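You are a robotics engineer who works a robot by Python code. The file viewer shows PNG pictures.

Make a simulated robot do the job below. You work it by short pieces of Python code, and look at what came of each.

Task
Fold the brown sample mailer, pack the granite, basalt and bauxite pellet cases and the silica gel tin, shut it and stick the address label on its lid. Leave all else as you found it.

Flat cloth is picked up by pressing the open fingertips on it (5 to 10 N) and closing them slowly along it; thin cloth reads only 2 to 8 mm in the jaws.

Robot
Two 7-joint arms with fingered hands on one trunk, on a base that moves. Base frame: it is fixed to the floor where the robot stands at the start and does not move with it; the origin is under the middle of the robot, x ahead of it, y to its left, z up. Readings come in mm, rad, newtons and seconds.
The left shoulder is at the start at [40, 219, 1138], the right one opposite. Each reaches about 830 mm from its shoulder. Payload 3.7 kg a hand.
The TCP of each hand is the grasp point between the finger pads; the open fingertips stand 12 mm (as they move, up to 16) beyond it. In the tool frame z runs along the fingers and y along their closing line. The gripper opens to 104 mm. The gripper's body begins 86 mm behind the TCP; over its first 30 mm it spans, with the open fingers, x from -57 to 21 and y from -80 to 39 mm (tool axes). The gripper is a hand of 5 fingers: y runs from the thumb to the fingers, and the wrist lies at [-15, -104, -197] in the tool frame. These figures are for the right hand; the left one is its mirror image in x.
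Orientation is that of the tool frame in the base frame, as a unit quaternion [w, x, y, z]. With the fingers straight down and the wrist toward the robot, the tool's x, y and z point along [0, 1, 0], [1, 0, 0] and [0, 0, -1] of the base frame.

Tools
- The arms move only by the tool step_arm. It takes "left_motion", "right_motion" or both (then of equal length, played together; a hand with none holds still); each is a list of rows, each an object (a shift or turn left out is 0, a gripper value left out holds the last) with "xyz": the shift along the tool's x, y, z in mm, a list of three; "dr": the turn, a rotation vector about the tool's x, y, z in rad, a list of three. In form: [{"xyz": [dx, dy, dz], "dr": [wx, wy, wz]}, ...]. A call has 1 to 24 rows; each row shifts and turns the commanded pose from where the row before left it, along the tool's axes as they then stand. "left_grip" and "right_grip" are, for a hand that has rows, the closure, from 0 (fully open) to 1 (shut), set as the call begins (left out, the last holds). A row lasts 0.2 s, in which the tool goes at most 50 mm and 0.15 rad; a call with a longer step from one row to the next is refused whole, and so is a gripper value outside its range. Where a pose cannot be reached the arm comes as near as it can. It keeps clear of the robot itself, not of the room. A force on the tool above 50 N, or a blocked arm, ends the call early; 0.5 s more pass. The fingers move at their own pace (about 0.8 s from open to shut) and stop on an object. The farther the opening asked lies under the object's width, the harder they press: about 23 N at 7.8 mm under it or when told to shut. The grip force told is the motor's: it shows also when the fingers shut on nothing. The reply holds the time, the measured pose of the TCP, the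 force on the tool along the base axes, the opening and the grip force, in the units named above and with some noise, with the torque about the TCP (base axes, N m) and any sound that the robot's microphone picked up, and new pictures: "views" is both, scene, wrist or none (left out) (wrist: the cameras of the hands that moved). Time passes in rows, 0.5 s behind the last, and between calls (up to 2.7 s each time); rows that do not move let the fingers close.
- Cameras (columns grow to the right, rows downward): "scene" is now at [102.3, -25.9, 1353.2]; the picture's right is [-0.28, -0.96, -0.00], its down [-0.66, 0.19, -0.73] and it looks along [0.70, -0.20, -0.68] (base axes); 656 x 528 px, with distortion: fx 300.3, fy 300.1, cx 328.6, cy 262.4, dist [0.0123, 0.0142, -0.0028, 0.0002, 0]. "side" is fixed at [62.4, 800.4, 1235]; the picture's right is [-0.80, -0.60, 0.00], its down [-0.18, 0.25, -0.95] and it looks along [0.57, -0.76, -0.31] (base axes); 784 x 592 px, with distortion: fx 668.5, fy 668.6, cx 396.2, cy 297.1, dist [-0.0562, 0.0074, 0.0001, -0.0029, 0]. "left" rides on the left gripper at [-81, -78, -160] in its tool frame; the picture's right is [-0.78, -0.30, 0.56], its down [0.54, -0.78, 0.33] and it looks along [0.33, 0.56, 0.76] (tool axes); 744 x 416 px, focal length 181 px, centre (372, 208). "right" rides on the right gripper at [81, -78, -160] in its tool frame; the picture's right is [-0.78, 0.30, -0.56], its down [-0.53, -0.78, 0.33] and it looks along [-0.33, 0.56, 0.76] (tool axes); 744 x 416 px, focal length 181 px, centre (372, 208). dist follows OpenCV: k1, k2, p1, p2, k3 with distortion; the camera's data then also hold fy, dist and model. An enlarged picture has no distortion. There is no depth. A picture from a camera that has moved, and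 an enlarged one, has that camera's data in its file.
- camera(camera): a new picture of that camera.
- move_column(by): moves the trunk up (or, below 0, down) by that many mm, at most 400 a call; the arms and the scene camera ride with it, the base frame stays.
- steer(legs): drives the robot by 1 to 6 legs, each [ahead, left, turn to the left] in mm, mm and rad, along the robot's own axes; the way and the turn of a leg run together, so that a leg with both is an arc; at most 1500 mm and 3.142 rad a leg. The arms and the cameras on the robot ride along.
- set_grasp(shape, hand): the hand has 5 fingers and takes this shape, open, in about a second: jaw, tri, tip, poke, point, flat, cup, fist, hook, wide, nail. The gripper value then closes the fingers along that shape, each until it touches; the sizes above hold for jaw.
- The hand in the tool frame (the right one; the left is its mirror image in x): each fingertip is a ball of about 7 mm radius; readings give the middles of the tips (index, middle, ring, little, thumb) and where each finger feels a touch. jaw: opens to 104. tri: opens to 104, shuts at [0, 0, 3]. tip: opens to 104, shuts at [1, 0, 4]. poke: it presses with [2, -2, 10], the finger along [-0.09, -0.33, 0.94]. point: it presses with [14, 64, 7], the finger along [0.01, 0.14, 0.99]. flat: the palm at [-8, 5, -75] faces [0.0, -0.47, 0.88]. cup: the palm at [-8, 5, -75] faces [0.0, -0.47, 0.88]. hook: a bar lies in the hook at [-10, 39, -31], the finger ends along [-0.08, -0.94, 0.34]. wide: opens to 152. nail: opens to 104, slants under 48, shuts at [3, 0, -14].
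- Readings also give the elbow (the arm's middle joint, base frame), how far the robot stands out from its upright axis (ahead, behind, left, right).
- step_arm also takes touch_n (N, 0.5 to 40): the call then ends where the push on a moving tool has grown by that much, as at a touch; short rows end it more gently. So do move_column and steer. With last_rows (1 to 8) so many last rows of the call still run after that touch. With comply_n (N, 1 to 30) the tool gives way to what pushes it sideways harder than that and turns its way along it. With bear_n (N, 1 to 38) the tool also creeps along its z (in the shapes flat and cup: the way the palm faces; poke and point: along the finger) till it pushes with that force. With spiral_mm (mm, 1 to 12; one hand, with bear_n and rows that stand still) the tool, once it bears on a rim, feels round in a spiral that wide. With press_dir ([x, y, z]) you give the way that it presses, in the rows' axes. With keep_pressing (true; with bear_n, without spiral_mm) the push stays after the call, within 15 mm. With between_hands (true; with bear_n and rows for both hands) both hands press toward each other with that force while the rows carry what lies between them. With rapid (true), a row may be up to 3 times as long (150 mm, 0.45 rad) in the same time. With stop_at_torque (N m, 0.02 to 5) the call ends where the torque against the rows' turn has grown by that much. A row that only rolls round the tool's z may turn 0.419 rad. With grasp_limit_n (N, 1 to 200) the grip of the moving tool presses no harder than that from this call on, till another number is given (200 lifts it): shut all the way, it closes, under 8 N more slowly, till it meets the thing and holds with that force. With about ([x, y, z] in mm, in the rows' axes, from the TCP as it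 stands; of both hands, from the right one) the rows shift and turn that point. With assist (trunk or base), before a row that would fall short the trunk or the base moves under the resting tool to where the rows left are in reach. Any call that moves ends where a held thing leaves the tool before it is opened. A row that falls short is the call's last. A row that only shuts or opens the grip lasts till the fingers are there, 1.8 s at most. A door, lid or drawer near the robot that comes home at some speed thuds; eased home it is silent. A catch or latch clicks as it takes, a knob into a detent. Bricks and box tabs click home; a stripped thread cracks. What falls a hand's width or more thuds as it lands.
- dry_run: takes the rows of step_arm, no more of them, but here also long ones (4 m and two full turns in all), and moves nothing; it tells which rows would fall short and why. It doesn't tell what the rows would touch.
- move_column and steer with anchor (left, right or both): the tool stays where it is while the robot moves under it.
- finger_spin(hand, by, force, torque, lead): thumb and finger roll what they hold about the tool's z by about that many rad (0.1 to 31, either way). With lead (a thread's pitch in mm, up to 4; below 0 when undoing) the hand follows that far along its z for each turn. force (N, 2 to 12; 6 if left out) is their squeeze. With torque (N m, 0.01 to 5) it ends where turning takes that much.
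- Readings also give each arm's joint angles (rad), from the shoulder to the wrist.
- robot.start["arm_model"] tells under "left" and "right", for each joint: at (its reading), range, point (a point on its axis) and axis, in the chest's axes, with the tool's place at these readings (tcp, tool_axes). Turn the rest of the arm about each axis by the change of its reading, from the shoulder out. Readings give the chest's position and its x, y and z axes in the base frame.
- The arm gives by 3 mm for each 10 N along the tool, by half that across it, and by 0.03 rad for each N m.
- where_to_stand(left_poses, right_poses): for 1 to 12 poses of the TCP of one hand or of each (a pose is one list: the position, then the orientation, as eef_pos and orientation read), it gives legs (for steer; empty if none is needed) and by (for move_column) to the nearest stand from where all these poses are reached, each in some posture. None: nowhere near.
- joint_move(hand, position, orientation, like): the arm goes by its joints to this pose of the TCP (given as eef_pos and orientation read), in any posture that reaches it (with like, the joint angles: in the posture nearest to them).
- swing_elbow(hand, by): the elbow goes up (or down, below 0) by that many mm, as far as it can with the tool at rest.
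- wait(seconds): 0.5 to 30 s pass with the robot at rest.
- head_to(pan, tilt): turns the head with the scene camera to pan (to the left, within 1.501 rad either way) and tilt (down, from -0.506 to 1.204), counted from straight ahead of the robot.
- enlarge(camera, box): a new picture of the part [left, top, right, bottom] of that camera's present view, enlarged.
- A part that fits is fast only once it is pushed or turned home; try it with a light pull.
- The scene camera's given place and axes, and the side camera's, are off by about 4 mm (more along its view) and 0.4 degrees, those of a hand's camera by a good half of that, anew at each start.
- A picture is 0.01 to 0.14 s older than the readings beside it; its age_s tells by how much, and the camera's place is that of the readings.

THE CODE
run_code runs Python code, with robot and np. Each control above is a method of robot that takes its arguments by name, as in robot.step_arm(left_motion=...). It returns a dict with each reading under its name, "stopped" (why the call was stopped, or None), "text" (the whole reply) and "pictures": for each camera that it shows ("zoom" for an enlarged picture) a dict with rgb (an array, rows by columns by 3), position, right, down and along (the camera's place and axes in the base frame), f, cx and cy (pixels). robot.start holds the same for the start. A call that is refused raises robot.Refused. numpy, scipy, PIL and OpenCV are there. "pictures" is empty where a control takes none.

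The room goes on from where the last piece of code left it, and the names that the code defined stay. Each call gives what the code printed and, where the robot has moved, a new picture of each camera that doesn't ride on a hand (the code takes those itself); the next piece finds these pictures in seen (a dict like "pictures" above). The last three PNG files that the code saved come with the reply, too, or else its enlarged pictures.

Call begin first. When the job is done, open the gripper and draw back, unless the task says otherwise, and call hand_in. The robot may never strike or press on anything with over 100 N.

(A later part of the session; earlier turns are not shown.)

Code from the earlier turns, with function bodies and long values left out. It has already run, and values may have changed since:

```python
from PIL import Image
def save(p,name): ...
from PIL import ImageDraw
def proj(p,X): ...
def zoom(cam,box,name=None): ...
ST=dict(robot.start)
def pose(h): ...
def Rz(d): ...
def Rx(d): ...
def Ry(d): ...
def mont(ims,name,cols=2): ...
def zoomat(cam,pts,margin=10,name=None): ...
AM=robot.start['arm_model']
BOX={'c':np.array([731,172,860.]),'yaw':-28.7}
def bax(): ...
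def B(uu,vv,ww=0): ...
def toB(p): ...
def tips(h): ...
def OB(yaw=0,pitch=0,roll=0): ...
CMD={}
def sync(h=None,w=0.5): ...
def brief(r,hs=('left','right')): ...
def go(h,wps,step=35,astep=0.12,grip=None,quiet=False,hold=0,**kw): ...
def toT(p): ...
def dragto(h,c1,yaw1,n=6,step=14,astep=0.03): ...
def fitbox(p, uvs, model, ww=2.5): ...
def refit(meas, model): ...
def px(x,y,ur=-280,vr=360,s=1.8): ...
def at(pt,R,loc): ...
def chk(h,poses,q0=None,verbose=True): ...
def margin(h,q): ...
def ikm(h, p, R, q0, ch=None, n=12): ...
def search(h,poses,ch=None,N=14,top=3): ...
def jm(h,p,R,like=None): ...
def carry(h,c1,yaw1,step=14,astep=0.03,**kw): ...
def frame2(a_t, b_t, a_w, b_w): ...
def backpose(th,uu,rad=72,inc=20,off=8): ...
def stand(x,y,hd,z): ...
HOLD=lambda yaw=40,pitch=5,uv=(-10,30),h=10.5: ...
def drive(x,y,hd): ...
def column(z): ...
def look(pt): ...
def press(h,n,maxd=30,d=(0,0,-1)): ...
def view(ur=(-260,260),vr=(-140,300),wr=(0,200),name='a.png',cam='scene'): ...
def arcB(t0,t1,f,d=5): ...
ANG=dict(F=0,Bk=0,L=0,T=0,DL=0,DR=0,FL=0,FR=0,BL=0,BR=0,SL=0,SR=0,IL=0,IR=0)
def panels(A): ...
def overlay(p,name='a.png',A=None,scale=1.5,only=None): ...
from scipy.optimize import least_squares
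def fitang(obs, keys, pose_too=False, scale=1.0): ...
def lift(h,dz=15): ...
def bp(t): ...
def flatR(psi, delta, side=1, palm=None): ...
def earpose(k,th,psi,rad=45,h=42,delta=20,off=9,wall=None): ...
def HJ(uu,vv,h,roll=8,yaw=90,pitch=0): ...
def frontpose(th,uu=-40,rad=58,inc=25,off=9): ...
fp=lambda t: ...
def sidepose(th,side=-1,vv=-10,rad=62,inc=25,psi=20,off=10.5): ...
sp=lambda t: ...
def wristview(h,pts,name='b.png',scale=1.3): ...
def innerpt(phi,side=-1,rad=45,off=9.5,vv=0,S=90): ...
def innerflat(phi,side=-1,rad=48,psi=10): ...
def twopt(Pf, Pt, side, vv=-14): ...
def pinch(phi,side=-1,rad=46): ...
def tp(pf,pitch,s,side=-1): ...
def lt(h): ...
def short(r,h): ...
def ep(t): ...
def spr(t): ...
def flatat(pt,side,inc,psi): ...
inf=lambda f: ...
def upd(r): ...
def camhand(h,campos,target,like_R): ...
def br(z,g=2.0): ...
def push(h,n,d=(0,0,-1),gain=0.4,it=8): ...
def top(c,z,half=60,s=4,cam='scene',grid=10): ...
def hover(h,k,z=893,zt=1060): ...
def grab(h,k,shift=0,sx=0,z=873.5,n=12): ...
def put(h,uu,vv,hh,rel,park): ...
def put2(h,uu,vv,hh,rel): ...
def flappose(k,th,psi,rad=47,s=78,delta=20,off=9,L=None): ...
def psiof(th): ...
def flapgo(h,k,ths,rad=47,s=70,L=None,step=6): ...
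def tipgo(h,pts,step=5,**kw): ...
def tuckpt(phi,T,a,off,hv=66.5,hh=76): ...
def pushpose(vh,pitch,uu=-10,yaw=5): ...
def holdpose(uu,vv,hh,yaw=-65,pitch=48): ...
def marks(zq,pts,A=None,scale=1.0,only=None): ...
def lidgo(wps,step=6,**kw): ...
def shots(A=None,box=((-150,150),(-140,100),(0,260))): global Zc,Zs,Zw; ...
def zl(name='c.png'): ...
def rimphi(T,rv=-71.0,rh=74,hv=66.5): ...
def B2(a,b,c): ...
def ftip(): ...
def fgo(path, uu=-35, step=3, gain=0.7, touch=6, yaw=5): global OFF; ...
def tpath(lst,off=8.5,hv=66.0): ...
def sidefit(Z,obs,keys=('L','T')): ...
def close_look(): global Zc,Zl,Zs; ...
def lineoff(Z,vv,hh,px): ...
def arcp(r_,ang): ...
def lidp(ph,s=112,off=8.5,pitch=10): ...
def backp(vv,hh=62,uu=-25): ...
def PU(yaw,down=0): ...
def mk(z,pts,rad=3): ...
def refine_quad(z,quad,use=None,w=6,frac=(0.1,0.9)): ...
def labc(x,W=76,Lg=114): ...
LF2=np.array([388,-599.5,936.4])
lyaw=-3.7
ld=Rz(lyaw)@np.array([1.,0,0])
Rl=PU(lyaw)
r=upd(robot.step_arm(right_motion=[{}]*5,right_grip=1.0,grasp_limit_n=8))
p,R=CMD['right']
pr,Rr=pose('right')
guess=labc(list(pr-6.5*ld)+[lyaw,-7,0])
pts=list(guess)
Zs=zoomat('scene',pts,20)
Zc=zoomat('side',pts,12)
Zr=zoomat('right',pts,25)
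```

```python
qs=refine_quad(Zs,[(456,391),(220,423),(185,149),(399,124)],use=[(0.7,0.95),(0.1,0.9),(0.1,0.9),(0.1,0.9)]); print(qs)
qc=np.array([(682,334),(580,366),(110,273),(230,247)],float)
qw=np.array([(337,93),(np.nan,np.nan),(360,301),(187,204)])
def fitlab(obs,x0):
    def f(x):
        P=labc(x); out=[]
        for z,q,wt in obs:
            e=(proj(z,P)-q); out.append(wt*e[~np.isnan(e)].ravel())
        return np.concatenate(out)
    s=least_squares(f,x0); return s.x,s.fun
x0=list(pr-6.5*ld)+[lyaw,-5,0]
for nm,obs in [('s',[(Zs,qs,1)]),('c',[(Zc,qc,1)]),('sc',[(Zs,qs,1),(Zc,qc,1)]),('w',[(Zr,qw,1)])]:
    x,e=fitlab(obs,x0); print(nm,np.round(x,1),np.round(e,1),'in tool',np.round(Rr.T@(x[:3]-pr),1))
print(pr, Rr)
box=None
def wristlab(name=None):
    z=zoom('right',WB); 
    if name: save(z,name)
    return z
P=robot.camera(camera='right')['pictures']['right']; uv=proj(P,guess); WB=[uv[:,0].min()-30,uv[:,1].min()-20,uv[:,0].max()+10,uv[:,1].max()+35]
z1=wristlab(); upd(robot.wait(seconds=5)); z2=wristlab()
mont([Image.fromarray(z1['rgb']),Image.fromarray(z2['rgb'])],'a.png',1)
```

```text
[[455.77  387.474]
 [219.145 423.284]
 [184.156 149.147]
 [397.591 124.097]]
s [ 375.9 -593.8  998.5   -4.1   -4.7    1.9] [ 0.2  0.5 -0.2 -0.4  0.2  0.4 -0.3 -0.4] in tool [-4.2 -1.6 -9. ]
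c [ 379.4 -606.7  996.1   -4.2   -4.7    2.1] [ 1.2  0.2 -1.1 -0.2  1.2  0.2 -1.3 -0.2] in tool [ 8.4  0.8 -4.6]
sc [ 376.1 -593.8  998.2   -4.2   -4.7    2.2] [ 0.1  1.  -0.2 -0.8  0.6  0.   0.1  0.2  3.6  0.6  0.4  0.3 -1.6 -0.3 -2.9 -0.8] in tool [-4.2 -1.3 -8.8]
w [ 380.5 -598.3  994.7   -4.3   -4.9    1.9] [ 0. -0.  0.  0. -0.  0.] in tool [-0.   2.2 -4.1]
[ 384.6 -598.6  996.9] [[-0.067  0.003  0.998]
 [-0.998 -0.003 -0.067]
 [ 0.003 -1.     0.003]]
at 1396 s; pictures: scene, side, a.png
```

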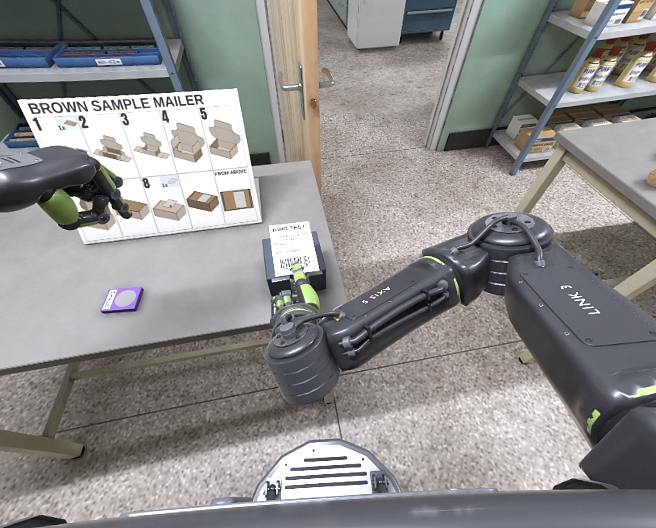

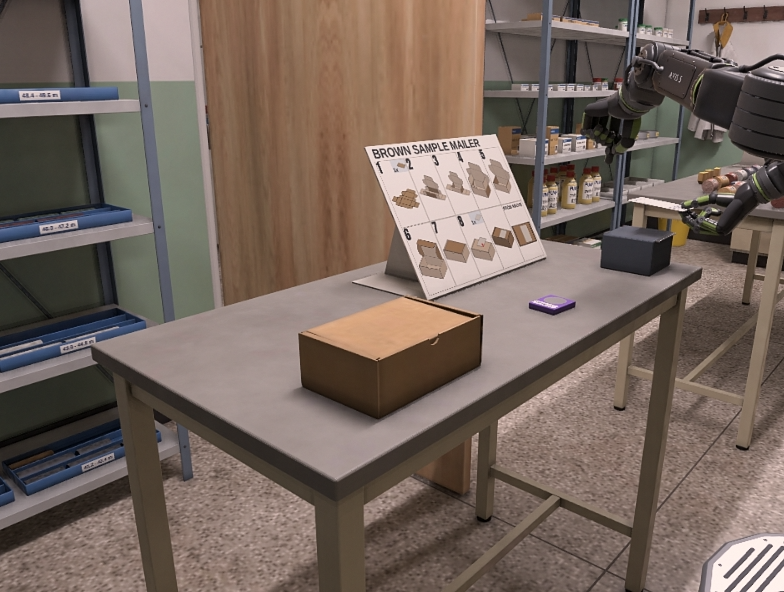

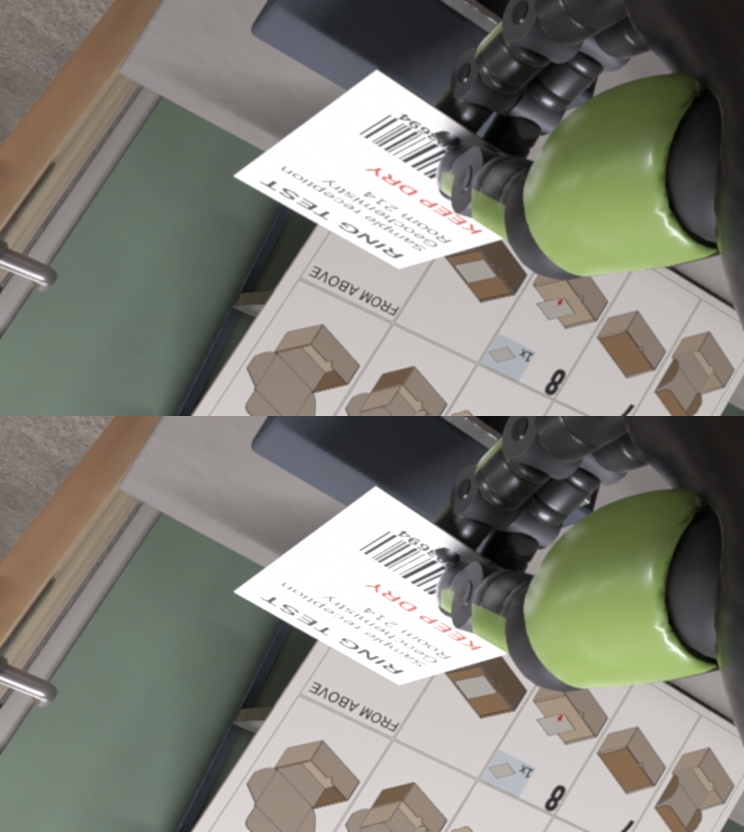

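```python
z=zoom('scene',[150,165,262,235],'a.png'); z=zoom('scene',[212,170,262,220],'b.png')
```

```text
at 1396 s; pictures: a.png, b.png
```

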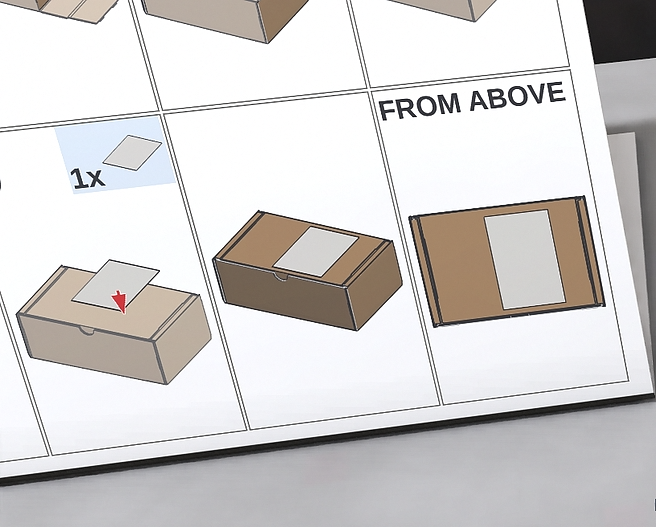

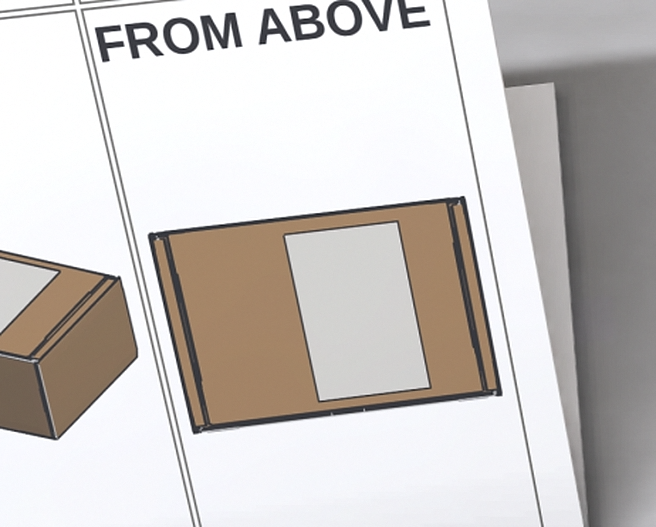

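```python
print(AM['right']['range'])
def chs(x,y,hd,z): return (np.array([x,y,z],float),Rz(hd))
q0=np.array(ST['right_joint angles']); ql=np.array(ST['left_joint angles'])
for (x,y,hd,z) in [(-10,150,-5.5,1215),(-10,220,-5.5,1215),(-10,280,-5.5,1215),(20,220,-5.5,1215),(20,280,-5.5,1215),(20,220,-5.5,1150),(-10,280,-5.5,1150)]:
    ch=chs(x,y,hd,z); q=q0.copy(); out=[]
    for P in [(B2(20,-60,220),PU(BOX['yaw'],5)),(B2(20,-48,150),PU(BOX['yaw'],21)),(B2(20,-48,109),PU(BOX['yaw'],21)),(B2(20,-110,109),PU(BOX['yaw'],21))]:
        q,e,el=ikm('right',*P,q,ch); out.append((round(margin('right',q),2),round(e,3)))
    print((x,y,hd,z),out,np.round(q,2),np.round(el))
    for yw,pt in [(-65,48),(-65,25),(-90,25),(-80,20)]:
        q,e,el=ikm('left',*holdpose(20,54,86,yw,pt),ql,ch); print('     L',yw,pt,round(margin('left',q),2),round(e,3),np.round(q,2),np.round(el))
```

```text
[[-1.15192, 2.96706], [-0.40143, 2.56563], [-2.56563, 2.56563], [0.03491, 2.51327], [-2.86234, 2.86234], [-2.00713, 2.00713], [-3.00197, 3.00197]]
(-10, 150, -5.5, 1215) [(0.5, np.float64(0.0)), (0.55, np.float64(0.0)), (0.55, np.float64(0.001)), (0.52, np.float64(0.001))] [ 1.56  0.12 -1.83  1.93  0.93 -1.48 -1.25] [ 321. -120. 1209.]
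     L -65 48 0.7 0.0 [ 0.7   0.3  -0.48  1.1   1.9  -0.87 -1.38] [268. 430. 993.]
     L -65 25 0.8 0.001 [ 0.95  0.39 -0.82  1.17  1.59 -0.87 -0.84] [ 310.  450. 1053.]
     L -90 25 0.35 0.0 [ 1.21  0.11 -0.68  0.39  1.75 -1.4  -1.55] [ 352.  358. 1117.]
     L -80 20 0.66 0.0 [ 1.1   0.26 -0.81  0.82  1.7  -1.18 -1.18] [ 337.  406. 1086.]
(-10, 220, -5.5, 1215) [(0.43, np.float64(0.0)), (0.61, np.float64(0.0)), (0.61, np.float64(0.0)), (0.43, np.float64(0.0))] [ 1.54  0.36 -1.82  2.08  0.86 -1.47 -1.33] [ 300. -122. 1203.]
     L -65 48 0.59 0.0 [ 0.76  0.19 -0.59  1.04  1.89 -0.75 -1.37] [281. 463. 999.]
     L -65 25 0.66 0.0 [ 1.02  0.26 -0.93  1.08  1.54 -0.78 -0.77] [ 325.  475. 1062.]
     L -90 25 0.17 0.162 [ 1.28 -0.06 -0.77  0.21  1.82 -1.31 -1.59] [ 351.  352. 1164.]
     L -80 20 0.5 0.0 [ 1.15  0.1  -0.86  0.68  1.68 -1.1  -1.17] [ 345.  424. 1099.]
(-10, 280, -5.5, 1215) [(0.33, np.float64(0.0)), (0.53, np.float64(0.001)), (0.56, np.float64(0.001)), (0.34, np.float64(0.0))] [ 1.47  0.59 -1.76  2.18  0.8  -1.46 -1.47] [ 264. -124. 1185.]
     L -65 48 0.48 0.0 [ 0.82  0.08 -0.68  0.93  1.91 -0.66 -1.41] [ 293.  485. 1011.]
     L -65 25 0.52 0.001 [ 1.08  0.11 -1.01  0.93  1.54 -0.71 -0.75] [ 335.  488. 1076.]
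     L -90 25 0.35 0.082 [ 1.18 -0.05 -0.85  0.48  1.8  -1.17 -1.4 ] [ 343.  392. 1151.]
     L -80 20 0.3 0.0 [ 1.24 -0.1  -0.88  0.41  1.71 -1.05 -1.26] [ 345.  421. 1126.]
(20, 220, -5.5, 1215) [(0.32, np.float64(0.0)), (0.5, np.float64(0.001)), (0.53, np.float64(0.0)), (0.33, np.float64(0.001))] [ 1.58  0.35 -1.87  2.18  0.86 -1.49 -1.21] [ 332. -118. 1213.]
     L -65 48 0.66 0.0 [ 0.69  0.26 -0.64  1.22  1.85 -0.67 -1.27] [294. 486. 986.]
     L -65 25 0.74 0.001 [ 0.98  0.33 -0.98  1.26  1.47 -0.74 -0.62] [ 347.  499. 1055.]
     L -90 25 0.5 0.0 [ 1.12  0.1  -0.83  0.67  1.8  -1.23 -1.35] [ 372.  426. 1090.]
     L -80 20 0.61 0.0 [ 1.08  0.21 -0.93  0.96  1.67 -1.04 -1.01] [ 366.  458. 1079.]
(20, 280, -5.5, 1215) [(0.22, np.float64(0.0)), (0.42, np.float64(0.0)), (0.44, np.float64(0.0)), (0.23, np.float64(0.001))] [ 1.5   0.59 -1.81  2.28  0.79 -1.49 -1.37] [ 295. -125. 1193.]
     L -65 48 0.55 0.001 [ 0.75  0.15 -0.74  1.13  1.85 -0.57 -1.28] [309. 509. 995.]
     L -65 25 0.6 0.0 [ 1.05  0.2  -1.07  1.14  1.43 -0.67 -0.56] [ 360.  514. 1067.]
     L -90 25 0.31 0.0 [ 1.21 -0.09 -0.83  0.41  1.8  -1.19 -1.43] [ 373.  425. 1117.]
     L -80 20 0.45 0.001 [ 1.15  0.05 -0.99  0.79  1.68 -0.97 -1.02] [ 372.  468. 1095.]
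(20, 220, -5.5, 1150) [(0.34, np.float64(0.001)), (0.5, np.float64(0.0)), (0.5, np.float64(0.001)), (0.29, np.float64(0.0))] [ 1.8   0.35 -1.84  2.22  1.09 -1.46 -1.22] [ 325. -118. 1217.]
     L -65 48 0.74 0.001 [ 0.79  0.34 -0.73  1.36  1.78 -0.61 -1.01] [314. 508. 948.]
     L -65 25 0.77 0.001 [ 1.1   0.37 -0.99  1.34  1.46 -0.8  -0.47] [ 362.  507. 1022.]
     L -90 25 0.55 0.0 [ 1.2   0.15 -0.85  0.79  1.83 -1.25 -1.19] [ 381.  440. 1049.]
     L -80 20 0.64 0.0 [ 1.19  0.24 -0.95  1.04  1.69 -1.08 -0.87] [ 378.  468. 1045.]
(-10, 280, -5.5, 1150) [(0.35, np.float64(0.001)), (0.53, np.float64(0.001)), (0.53, np.float64(0.001)), (0.3, np.float64(0.001))] [ 1.7   0.59 -1.76  2.21  1.03 -1.45 -1.46] [ 264. -124. 1184.]
     L -65 48 0.56 0.001 [ 0.91  0.16 -0.77  1.09  1.83 -0.6  -1.13] [310. 507. 968.]
     L -65 25 0.55 0.001 [ 1.19  0.15 -1.04  1.03  1.51 -0.77 -0.58] [ 348.  499. 1042.]
     L -90 25 0.25 0.257 [ 1.35 -0.13 -0.77  0.29  1.77 -1.26 -1.41] [ 343.  376. 1139.]
     L -80 20 0.37 0.0 [ 1.31 -0.03 -0.94  0.57  1.72 -1.08 -1.07] [ 355.  441. 1081.]
at 1396 s; pictures: none, as the robot has not moved
```

```python
go('right',[(np.array([410,-640,1040.]),PU(-7,3)),(np.array([440,-690,1090.]),PU(-12,5))],step=15,astep=0.05)
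print(ST['right_joint angles'])
drive(ST['robot x, y, heading'][0],ST['robot x, y, heading'][1],-5.5)
print(ST['right_touch'])
drive(-15,-200,-5.5)
print(ST['right_touch'])
```

```text
R p=[ 441.1 -691.7 1088.6] F=[0.9 0.1 0.7] gap=0.0 gf=8.6 |  right_touch: [[9.2, 1.0, 4.1], [-8.2, 0.4, 4.0], -, -, [-0.1, -0.4, 2.9]]
     err [ 1.1 -1.7 -1.4] 0.2
[1.438, 0.394, -1.456, 2.185, 0.661, -1.789, -1.534]
L p=[ 444.9 -300.8 1108.8] F=[ 0.6 -0.3 -0.2] gap=0.2 gf=0.0 | R p=[ 457.1 -625.6 1088.7] F=[-0.6  0.1  1.1] gap=0.0 gf=7.9 |  right_touch: [[9.1, 1.3, 2.6], [-8.0, -0.6, 3.0], -, -, [1.1, 0.6, 3.0]]
[-25.6, -540.3, -0.093] [-22.0, -537.1, 1214.3] [502.0, 306.0, 605.0, 380.0]
[[8.8, 0.9, 3.4], [-8.4, 0.5, 3.4], None, None, [-0.5, 0.4, 2.7]]
L p=[ 456.1   29.4 1108.5] F=[-0.1 -0.1  0.7] gap=0.2 gf=0.0 | R p=[ 468.3 -295.7 1089.6] F=[-0.6  0.2  0.6] gap=0.0 gf=8.0 |  right_touch: [[9.9, 1.0, 2.0], [-8.5, 0.1, 2.8], -, -, [-0.2, 0.7, 2.3]]
[-10.5, -208.5, -0.098] [-10.4, -206.1, 1213.0] [502.0, 306.0, 606.0, 380.0]
[[8.2, 1.5, 3.4], [-8.2, 0.0, 3.3], None, None, [-0.2, -0.3, 3.0]]
at 1404 s; pictures: scene, side
```

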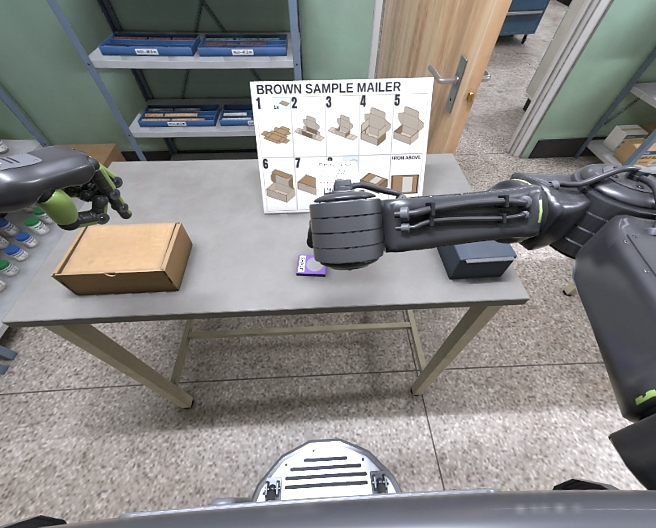

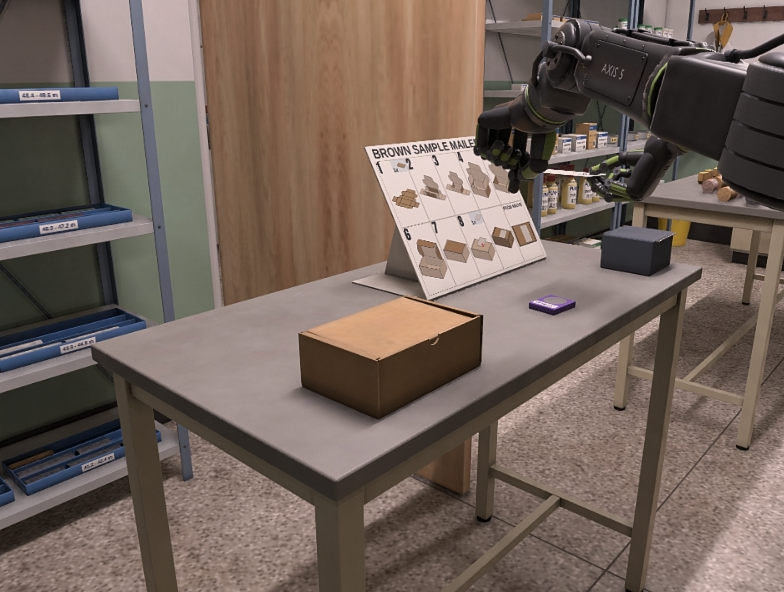

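```python
drive(-10,225,-5.5)
print(ST['right_touch'])
p,R=CMD['right']
go('right',(p+[0,-170,0],R),step=20)
look(B(0,0,76))
pts=[B(a,b,c) for a in(-120,120) for b in(-80,80) for c in(0,80)]
Zs=zoomat('scene',pts,4); Zc=zoomat('side',pts,4)
overlay(Zs,'a.png',only=['F','Bk','L','base']); overlay(Zc,'b.png',only=['F','Bk','L','base'])
print({k:np.round([toB(t) for t in v],1).tolist() for k,v in panels(ANG).items() if k in('F','L','Bk')}); print(ANG)
```

```text
L p=[ 449.6  458.7 1107.6] F=[ 0.  -0.5 -0.4] gap=0.2 gf=0.1 | R p=[ 464.   133.3 1088.2] F=[-1.2 -0.2  0.1] gap=0.0 gf=7.8 |  right_touch: [[9.0, 0.6, 2.5], [-8.2, 0.0, 3.0], -, -, [0.2, -0.4, 2.7]]
[-16.4, 219.0, -0.091] [-15.5, 220.6, 1213.7] [502.0, 305.0, 605.0, 381.0]
[[9.3, 1.1, 3.1], [-7.9, 0.0, 3.5], None, None, [0.1, 0.3, 2.6]]
R p=[ 461.1  -37.4 1089.8] F=[-0.1  0.2 -0.7] gap=0.0 gf=7.8 |  right_touch: [[8.2, 1.3, 3.4], [-9.1, -0.7, 4.4], -, -, [-0.3, -0.3, 2.1]]
     err [-2.9 -0.7  1.6] 0.2
{'F': [[-100.5, -66.5, 2.0], [-100.5, -64.9, 74.0], [100.5, -64.9, 74.0], [100.5, -66.5, 2.0]], 'Bk': [[-100.5, 66.5, 2.0], [-100.5, 67.0, 76.0], [100.5, 67.0, 76.0], [100.5, 66.5, 2.0]], 'L': [[-92.0, 67.0, 76.0], [-92.0, -62.9, 70.0], [92.0, -62.9, 70.0], [92.0, 67.0, 76.0]]}
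{'F': 91.26749133247793, 'Bk': 89.6359206131638, 'L': 93, 'T': 84, 'DL': 89.32186567410504, 'DR': 88.58026720801564, 'FL': 92, 'FR': 90, 'BL': 93, 'BR': 90, 'SL': 89.1187070898294, 'SR': 89.14760874848915, 'IL': 180, 'IR': 180}
at 1411 s; pictures: scene, side, a.png, b.png
```

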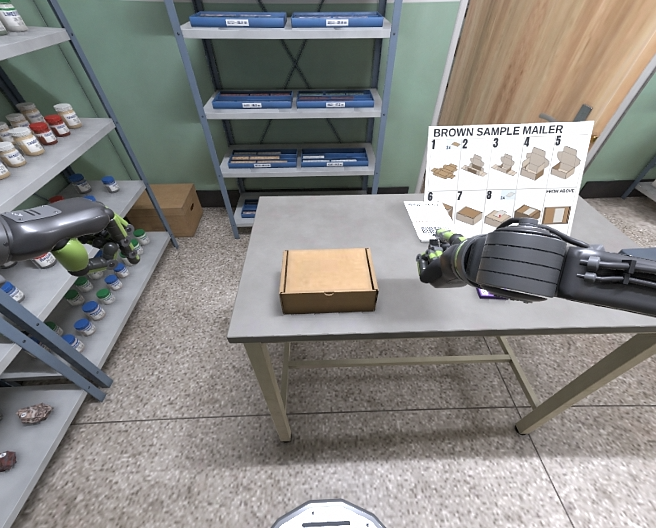

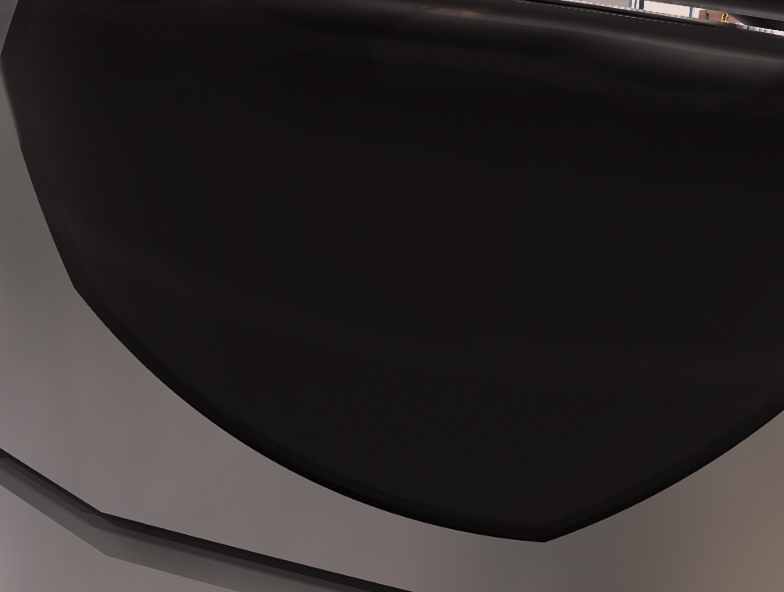

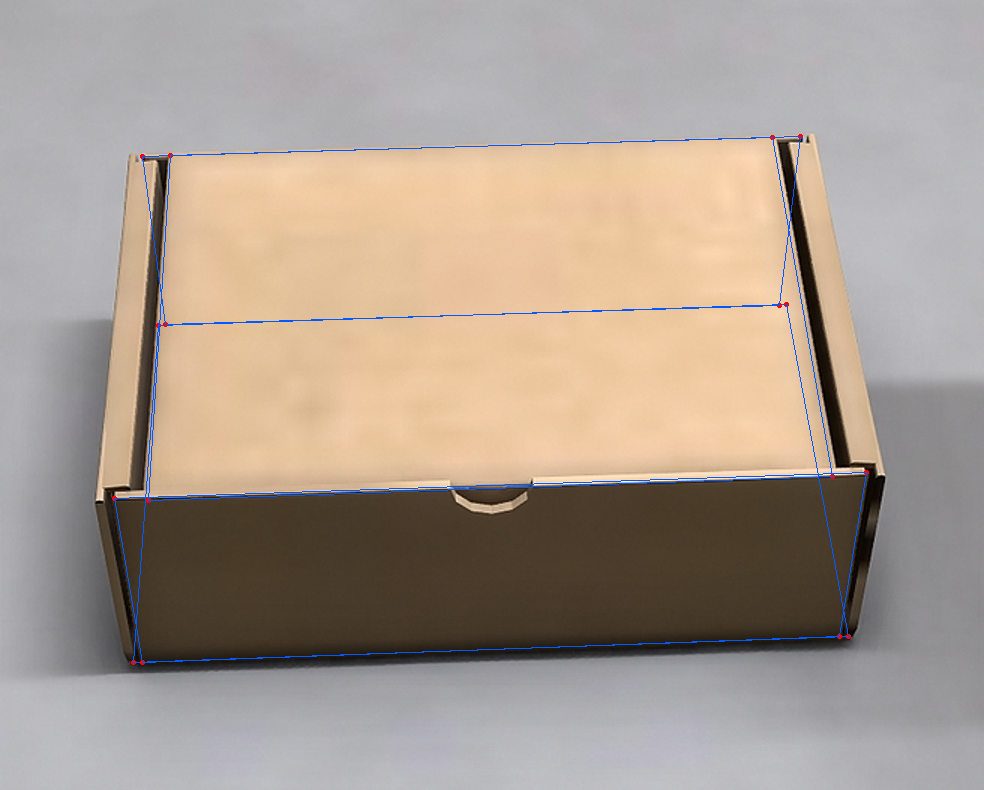

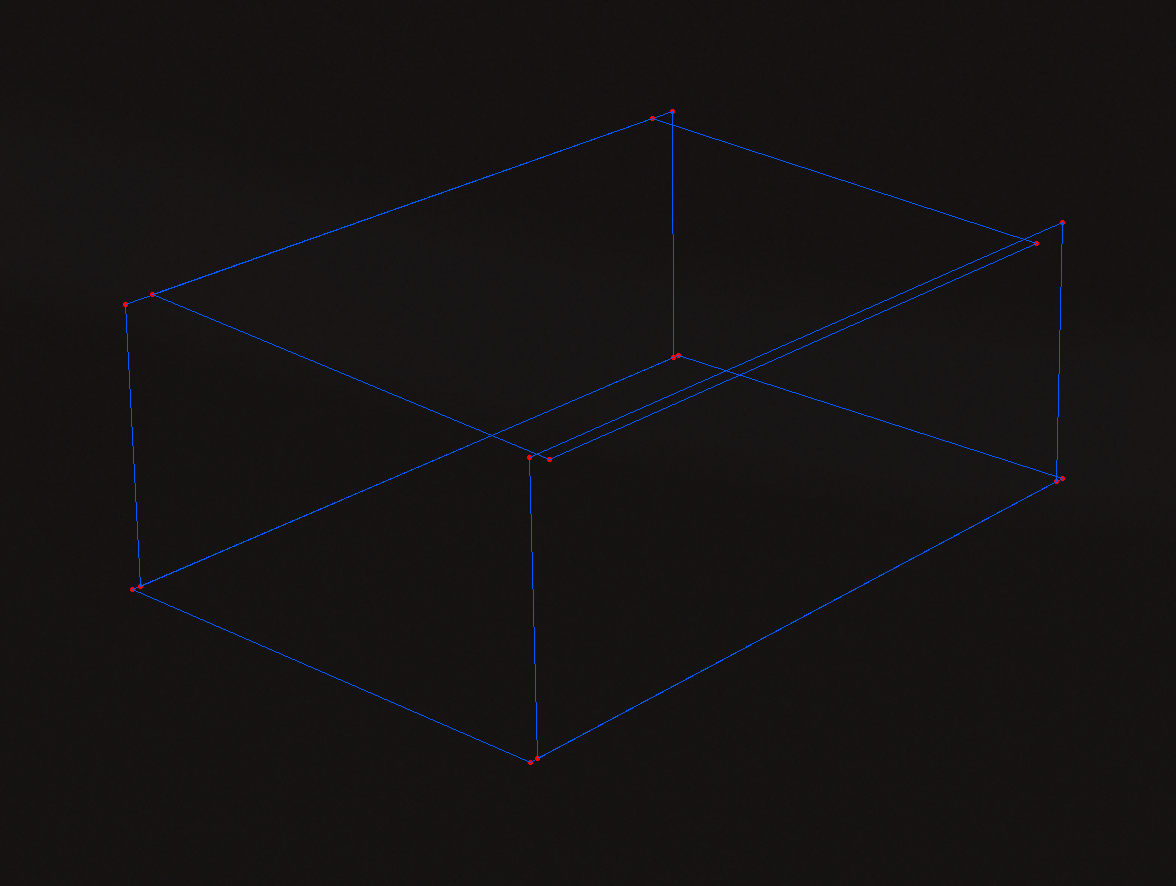

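```python
u,v,w=bax()
sync()
PL0=holdpose(-70,54,200,-75,25)
chk('left',[PL0,holdpose(20,54,90,-75,25)])
go('left',PL0,step=25,astep=0.08)
print(ST['left_elbow'],ST['left_joint angles'])
# label frame in the tool
pr0=np.array([384.6,-598.6,996.9]); Rr0=Rr.copy()
RLt=Rr0.T@(Rz(-4.25)@Ry(-4.8)@Rx(2.0)); pLt=np.array([0,0.5,-6.0])
def labnow():
    p,R=pose('right'); return p+R@pLt+np.array([[0,-38,0],[0,38,0],[114,38,0],[114,-38,0]])@(R@RLt).T
def labpose(uu,vfar,hfar,tilt,dyaw=0):
    Rb=Rz(BOX['yaw']+dyaw)@Ry(tilt); R=Rb@RLt.T
    near=B2(uu,vfar,hfar)-Rb@np.array([114.,0,0]); return near-R@pLt,R
P1=labpose(20,57,150,10); P2=labpose(20,57,100,17); P3=labpose(20,57,78,17)
print([np.round(toB(P[0]),1) for P in (P1,P2,P3)])
chk('right',[P1,P2,P3])
```

```text
[ 616.  217. 1063.] e=0.000 [ 1.19  0.33 -0.71  0.98  1.69 -1.23 -0.95] elbow [ 337.  501. 1115.]
[609. 127. 953.] e=0.000 [ 1.07  0.12 -0.76  0.79  1.63 -1.03 -1.11] elbow [ 328.  435. 1075.]
L p=[ 616.4  216.3 1063.3] F=[ 0.1 -0.1 -0.5] gap=0.2 gf=0.2 |  right_touch: [[7.3, 1.5, 3.3], [-7.7, 0.0, 2.6], -, -, [-1.1, -0.2, 3.3]]
     err [ 0.9 -0.6  0.8] 0.5
[334.7, 503.3, 1116.7] [1.19, 0.351, -0.716, 1.002, 1.698, -1.22, -0.934]
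[array([ 23. , -48.8, 168.8]), array([ 23. , -45.8, 131.6]), array([ 23. , -45.8, 109.6])]
[ 504.  133. 1029.] e=0.000 [ 1.38  0.37 -1.48  1.95  0.74 -1.64 -1.68] elbow [ 292. -125. 1158.]
[507. 133. 992.] e=0.000 [ 1.34  0.36 -1.48  1.85  0.82 -1.59 -1.73] elbow [ 290. -122. 1145.]
[507. 133. 970.] e=0.000 [ 1.3   0.36 -1.51  1.84  0.77 -1.56 -1.72] elbow [ 288. -122. 1134.]
at 1415 s; pictures: scene, side
```

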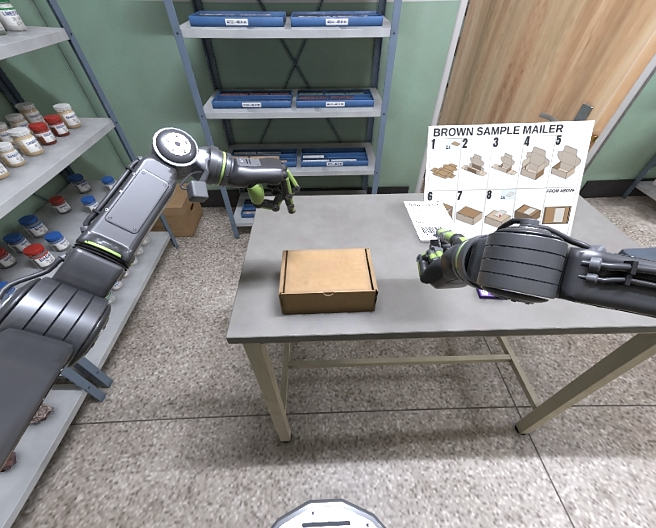

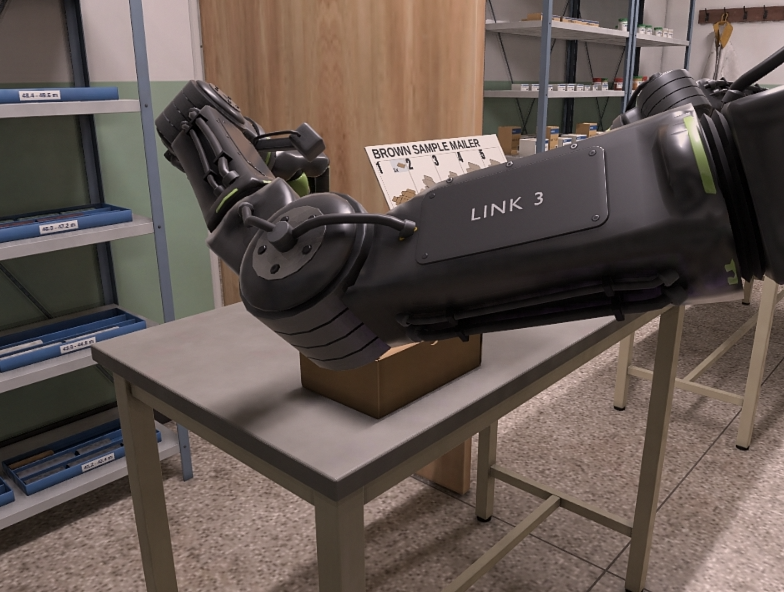

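```python
r=upd(robot.swing_elbow(hand='left',by=140)); brief(r); print(ST['left_elbow'],ST['left_joint angles'])
sync()
go('right',[(P1[0]+[0,0,40],P1[1]),P1],step=15,astep=0.04)
sync('right')
def views3(pts=None,mark=None):
    global Zs,Zc,Zr,Zl
    pts=[B(a,b,c) for a in(-105,105) for b in(-75,75) for c in(60,130)] if pts is None else pts
    mark=labnow() if mark is None else mark
    Zs=zoomat('scene',pts,3); Zc=zoomat('side',pts,3); Zr=zoomat('right',pts,3); Zl=zoomat('left',pts,3)
    L=[B(a,b,76.5 if b>0 else 75) for a,b in[(100.5,-66),(-100.5,-66),(-100.5,67),(100.5,67)]]
    mont([mk(Zs,list(mark)+L),mk(Zc,list(mark)+L)],'a.png'); mont([mk(Zr,list(mark)+L),mk(Zl,list(mark)+L)],'b.png',1)
views3()
```

```text
L p=[ 617.4  216.4 1065.7] F=[ 1.2 -0.7  0.3] gap=0.2 gf=0.0 | R p=[ 463.6  -39.  1090.1] F=[-0.6 -0.1  0. ] gap=0.0 gf=8.0 |  left hand out of reach, approached as far as the arm can: row 1 / right_touch: [[8.5, 0.1, 3.5], [-8.4, -0.6, 2.7], -, -, [-0.5, 0.0, 3.3]]
[345.1, 537.1, 1233.5] [1.644, 0.489, -1.796, 1.0, 2.749, -0.834, -1.278]
R p=[ 504.6  134.5 1026.7] F=[ 0.7  0.7 -0.3] gap=0.0 gf=8.4 |  right_touch: [[7.4, 0.3, 3.4], [-8.2, -0.2, 2.9], -, -, [-1.5, 0.4, 4.3]]
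     err [ 0.3  1.7 -2.1] 0.5
at 1422 s; pictures: scene, side, a.png, b.png
```

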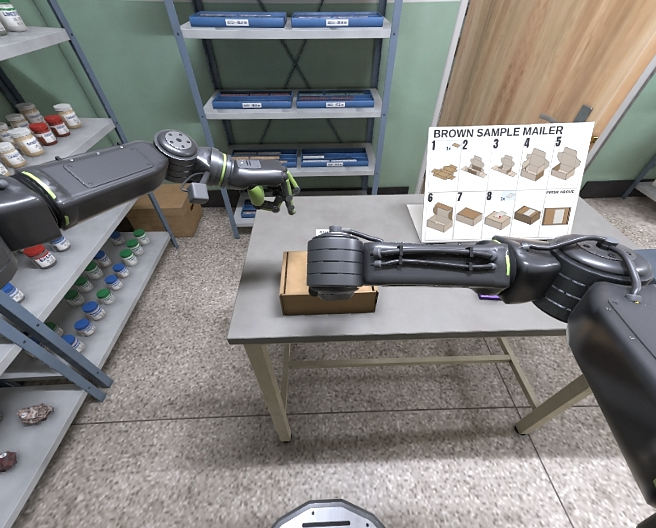

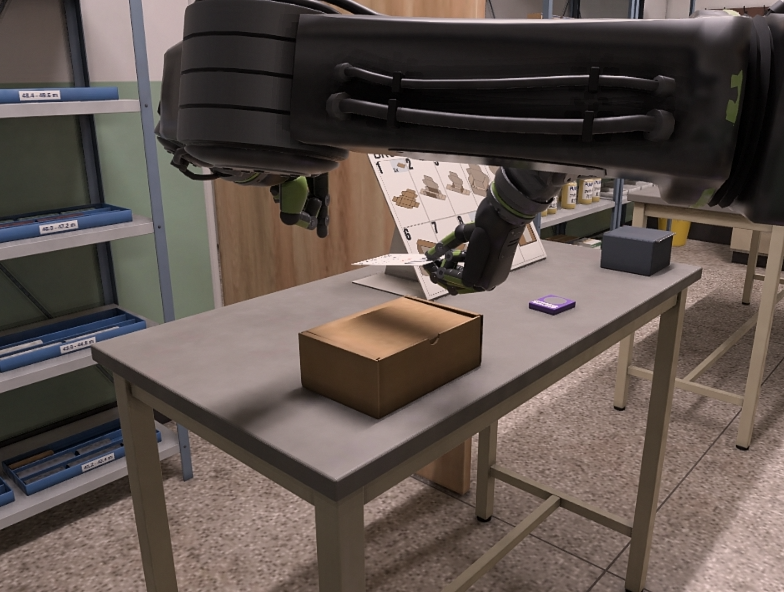

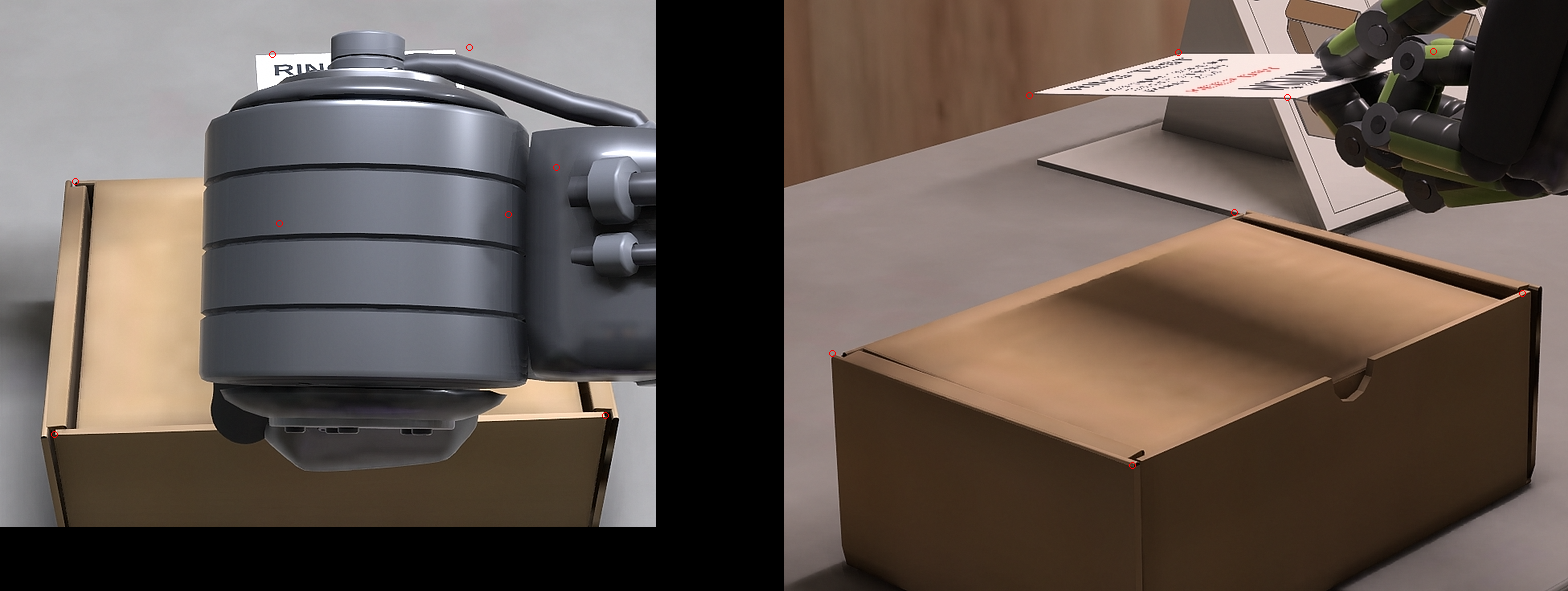

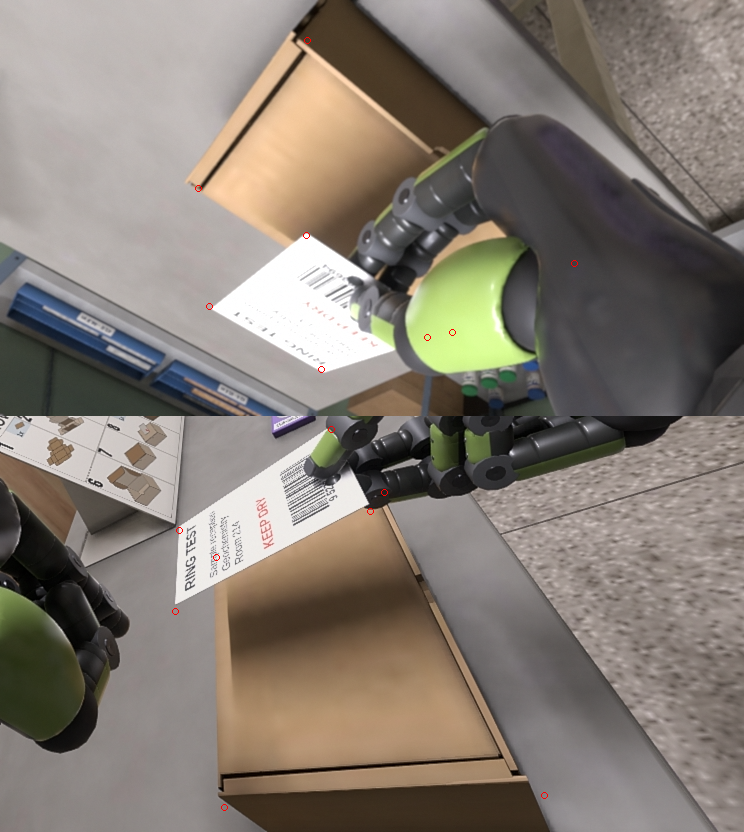

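```python
P2=labpose(23,57,97,17)
go('right',P2,step=8,astep=0.03,touch_n=3)
sync('right')
pts=[B(a,b,c) for a in(-108,108) for b in(-72,72) for c in(65,110)]
Zc=zoomat('side',pts,3); Zr=zoomat('right',[B(a,b,c) for a in(-30,112) for b in(-72,72) for c in(70,110)],3); Zl=zoomat('left',pts,3)
def up(z,pts,s=1.5):
    I=Image.fromarray(np.asarray(z['rgb']).astype(np.uint8)); I=I.resize((int(I.width*s),int(I.height*s)),Image.BICUBIC); d=ImageDraw.Draw(I)
    for t in pts:
        x,y=(proj(z,t)[0]+.5)*s-.5; d.ellipse([x-2,y-2,x+2,y+2],outline=(255,0,0))
    return I
L=list(labnow())
up(Zc,L).save('a.png'); up(Zr,L).save('b.png'); up(Zl,L).save('c.png')
print(np.round([toB(t) for t in L],1))
```

```text
R p=[508.  129.7 988.2] F=[ 0.1 -0.5  1.3] gap=0.0 gf=8.4 |  right_touch: [[9.2, 1.4, 2.7], [-8.5, 0.3, 2.7], -, -, [-1.4, 0.9, 3.5]]
     err [ 0.9  0.2 -0.4] 0.5
[[ 63.5 -51.  130.1]
 [-12.5 -50.5 129.9]
 [-11.7  58.4  96.2]
 [ 64.3  57.9  96.4]]
at 1424 s; pictures: scene, side, a.png, b.png, c.png
```

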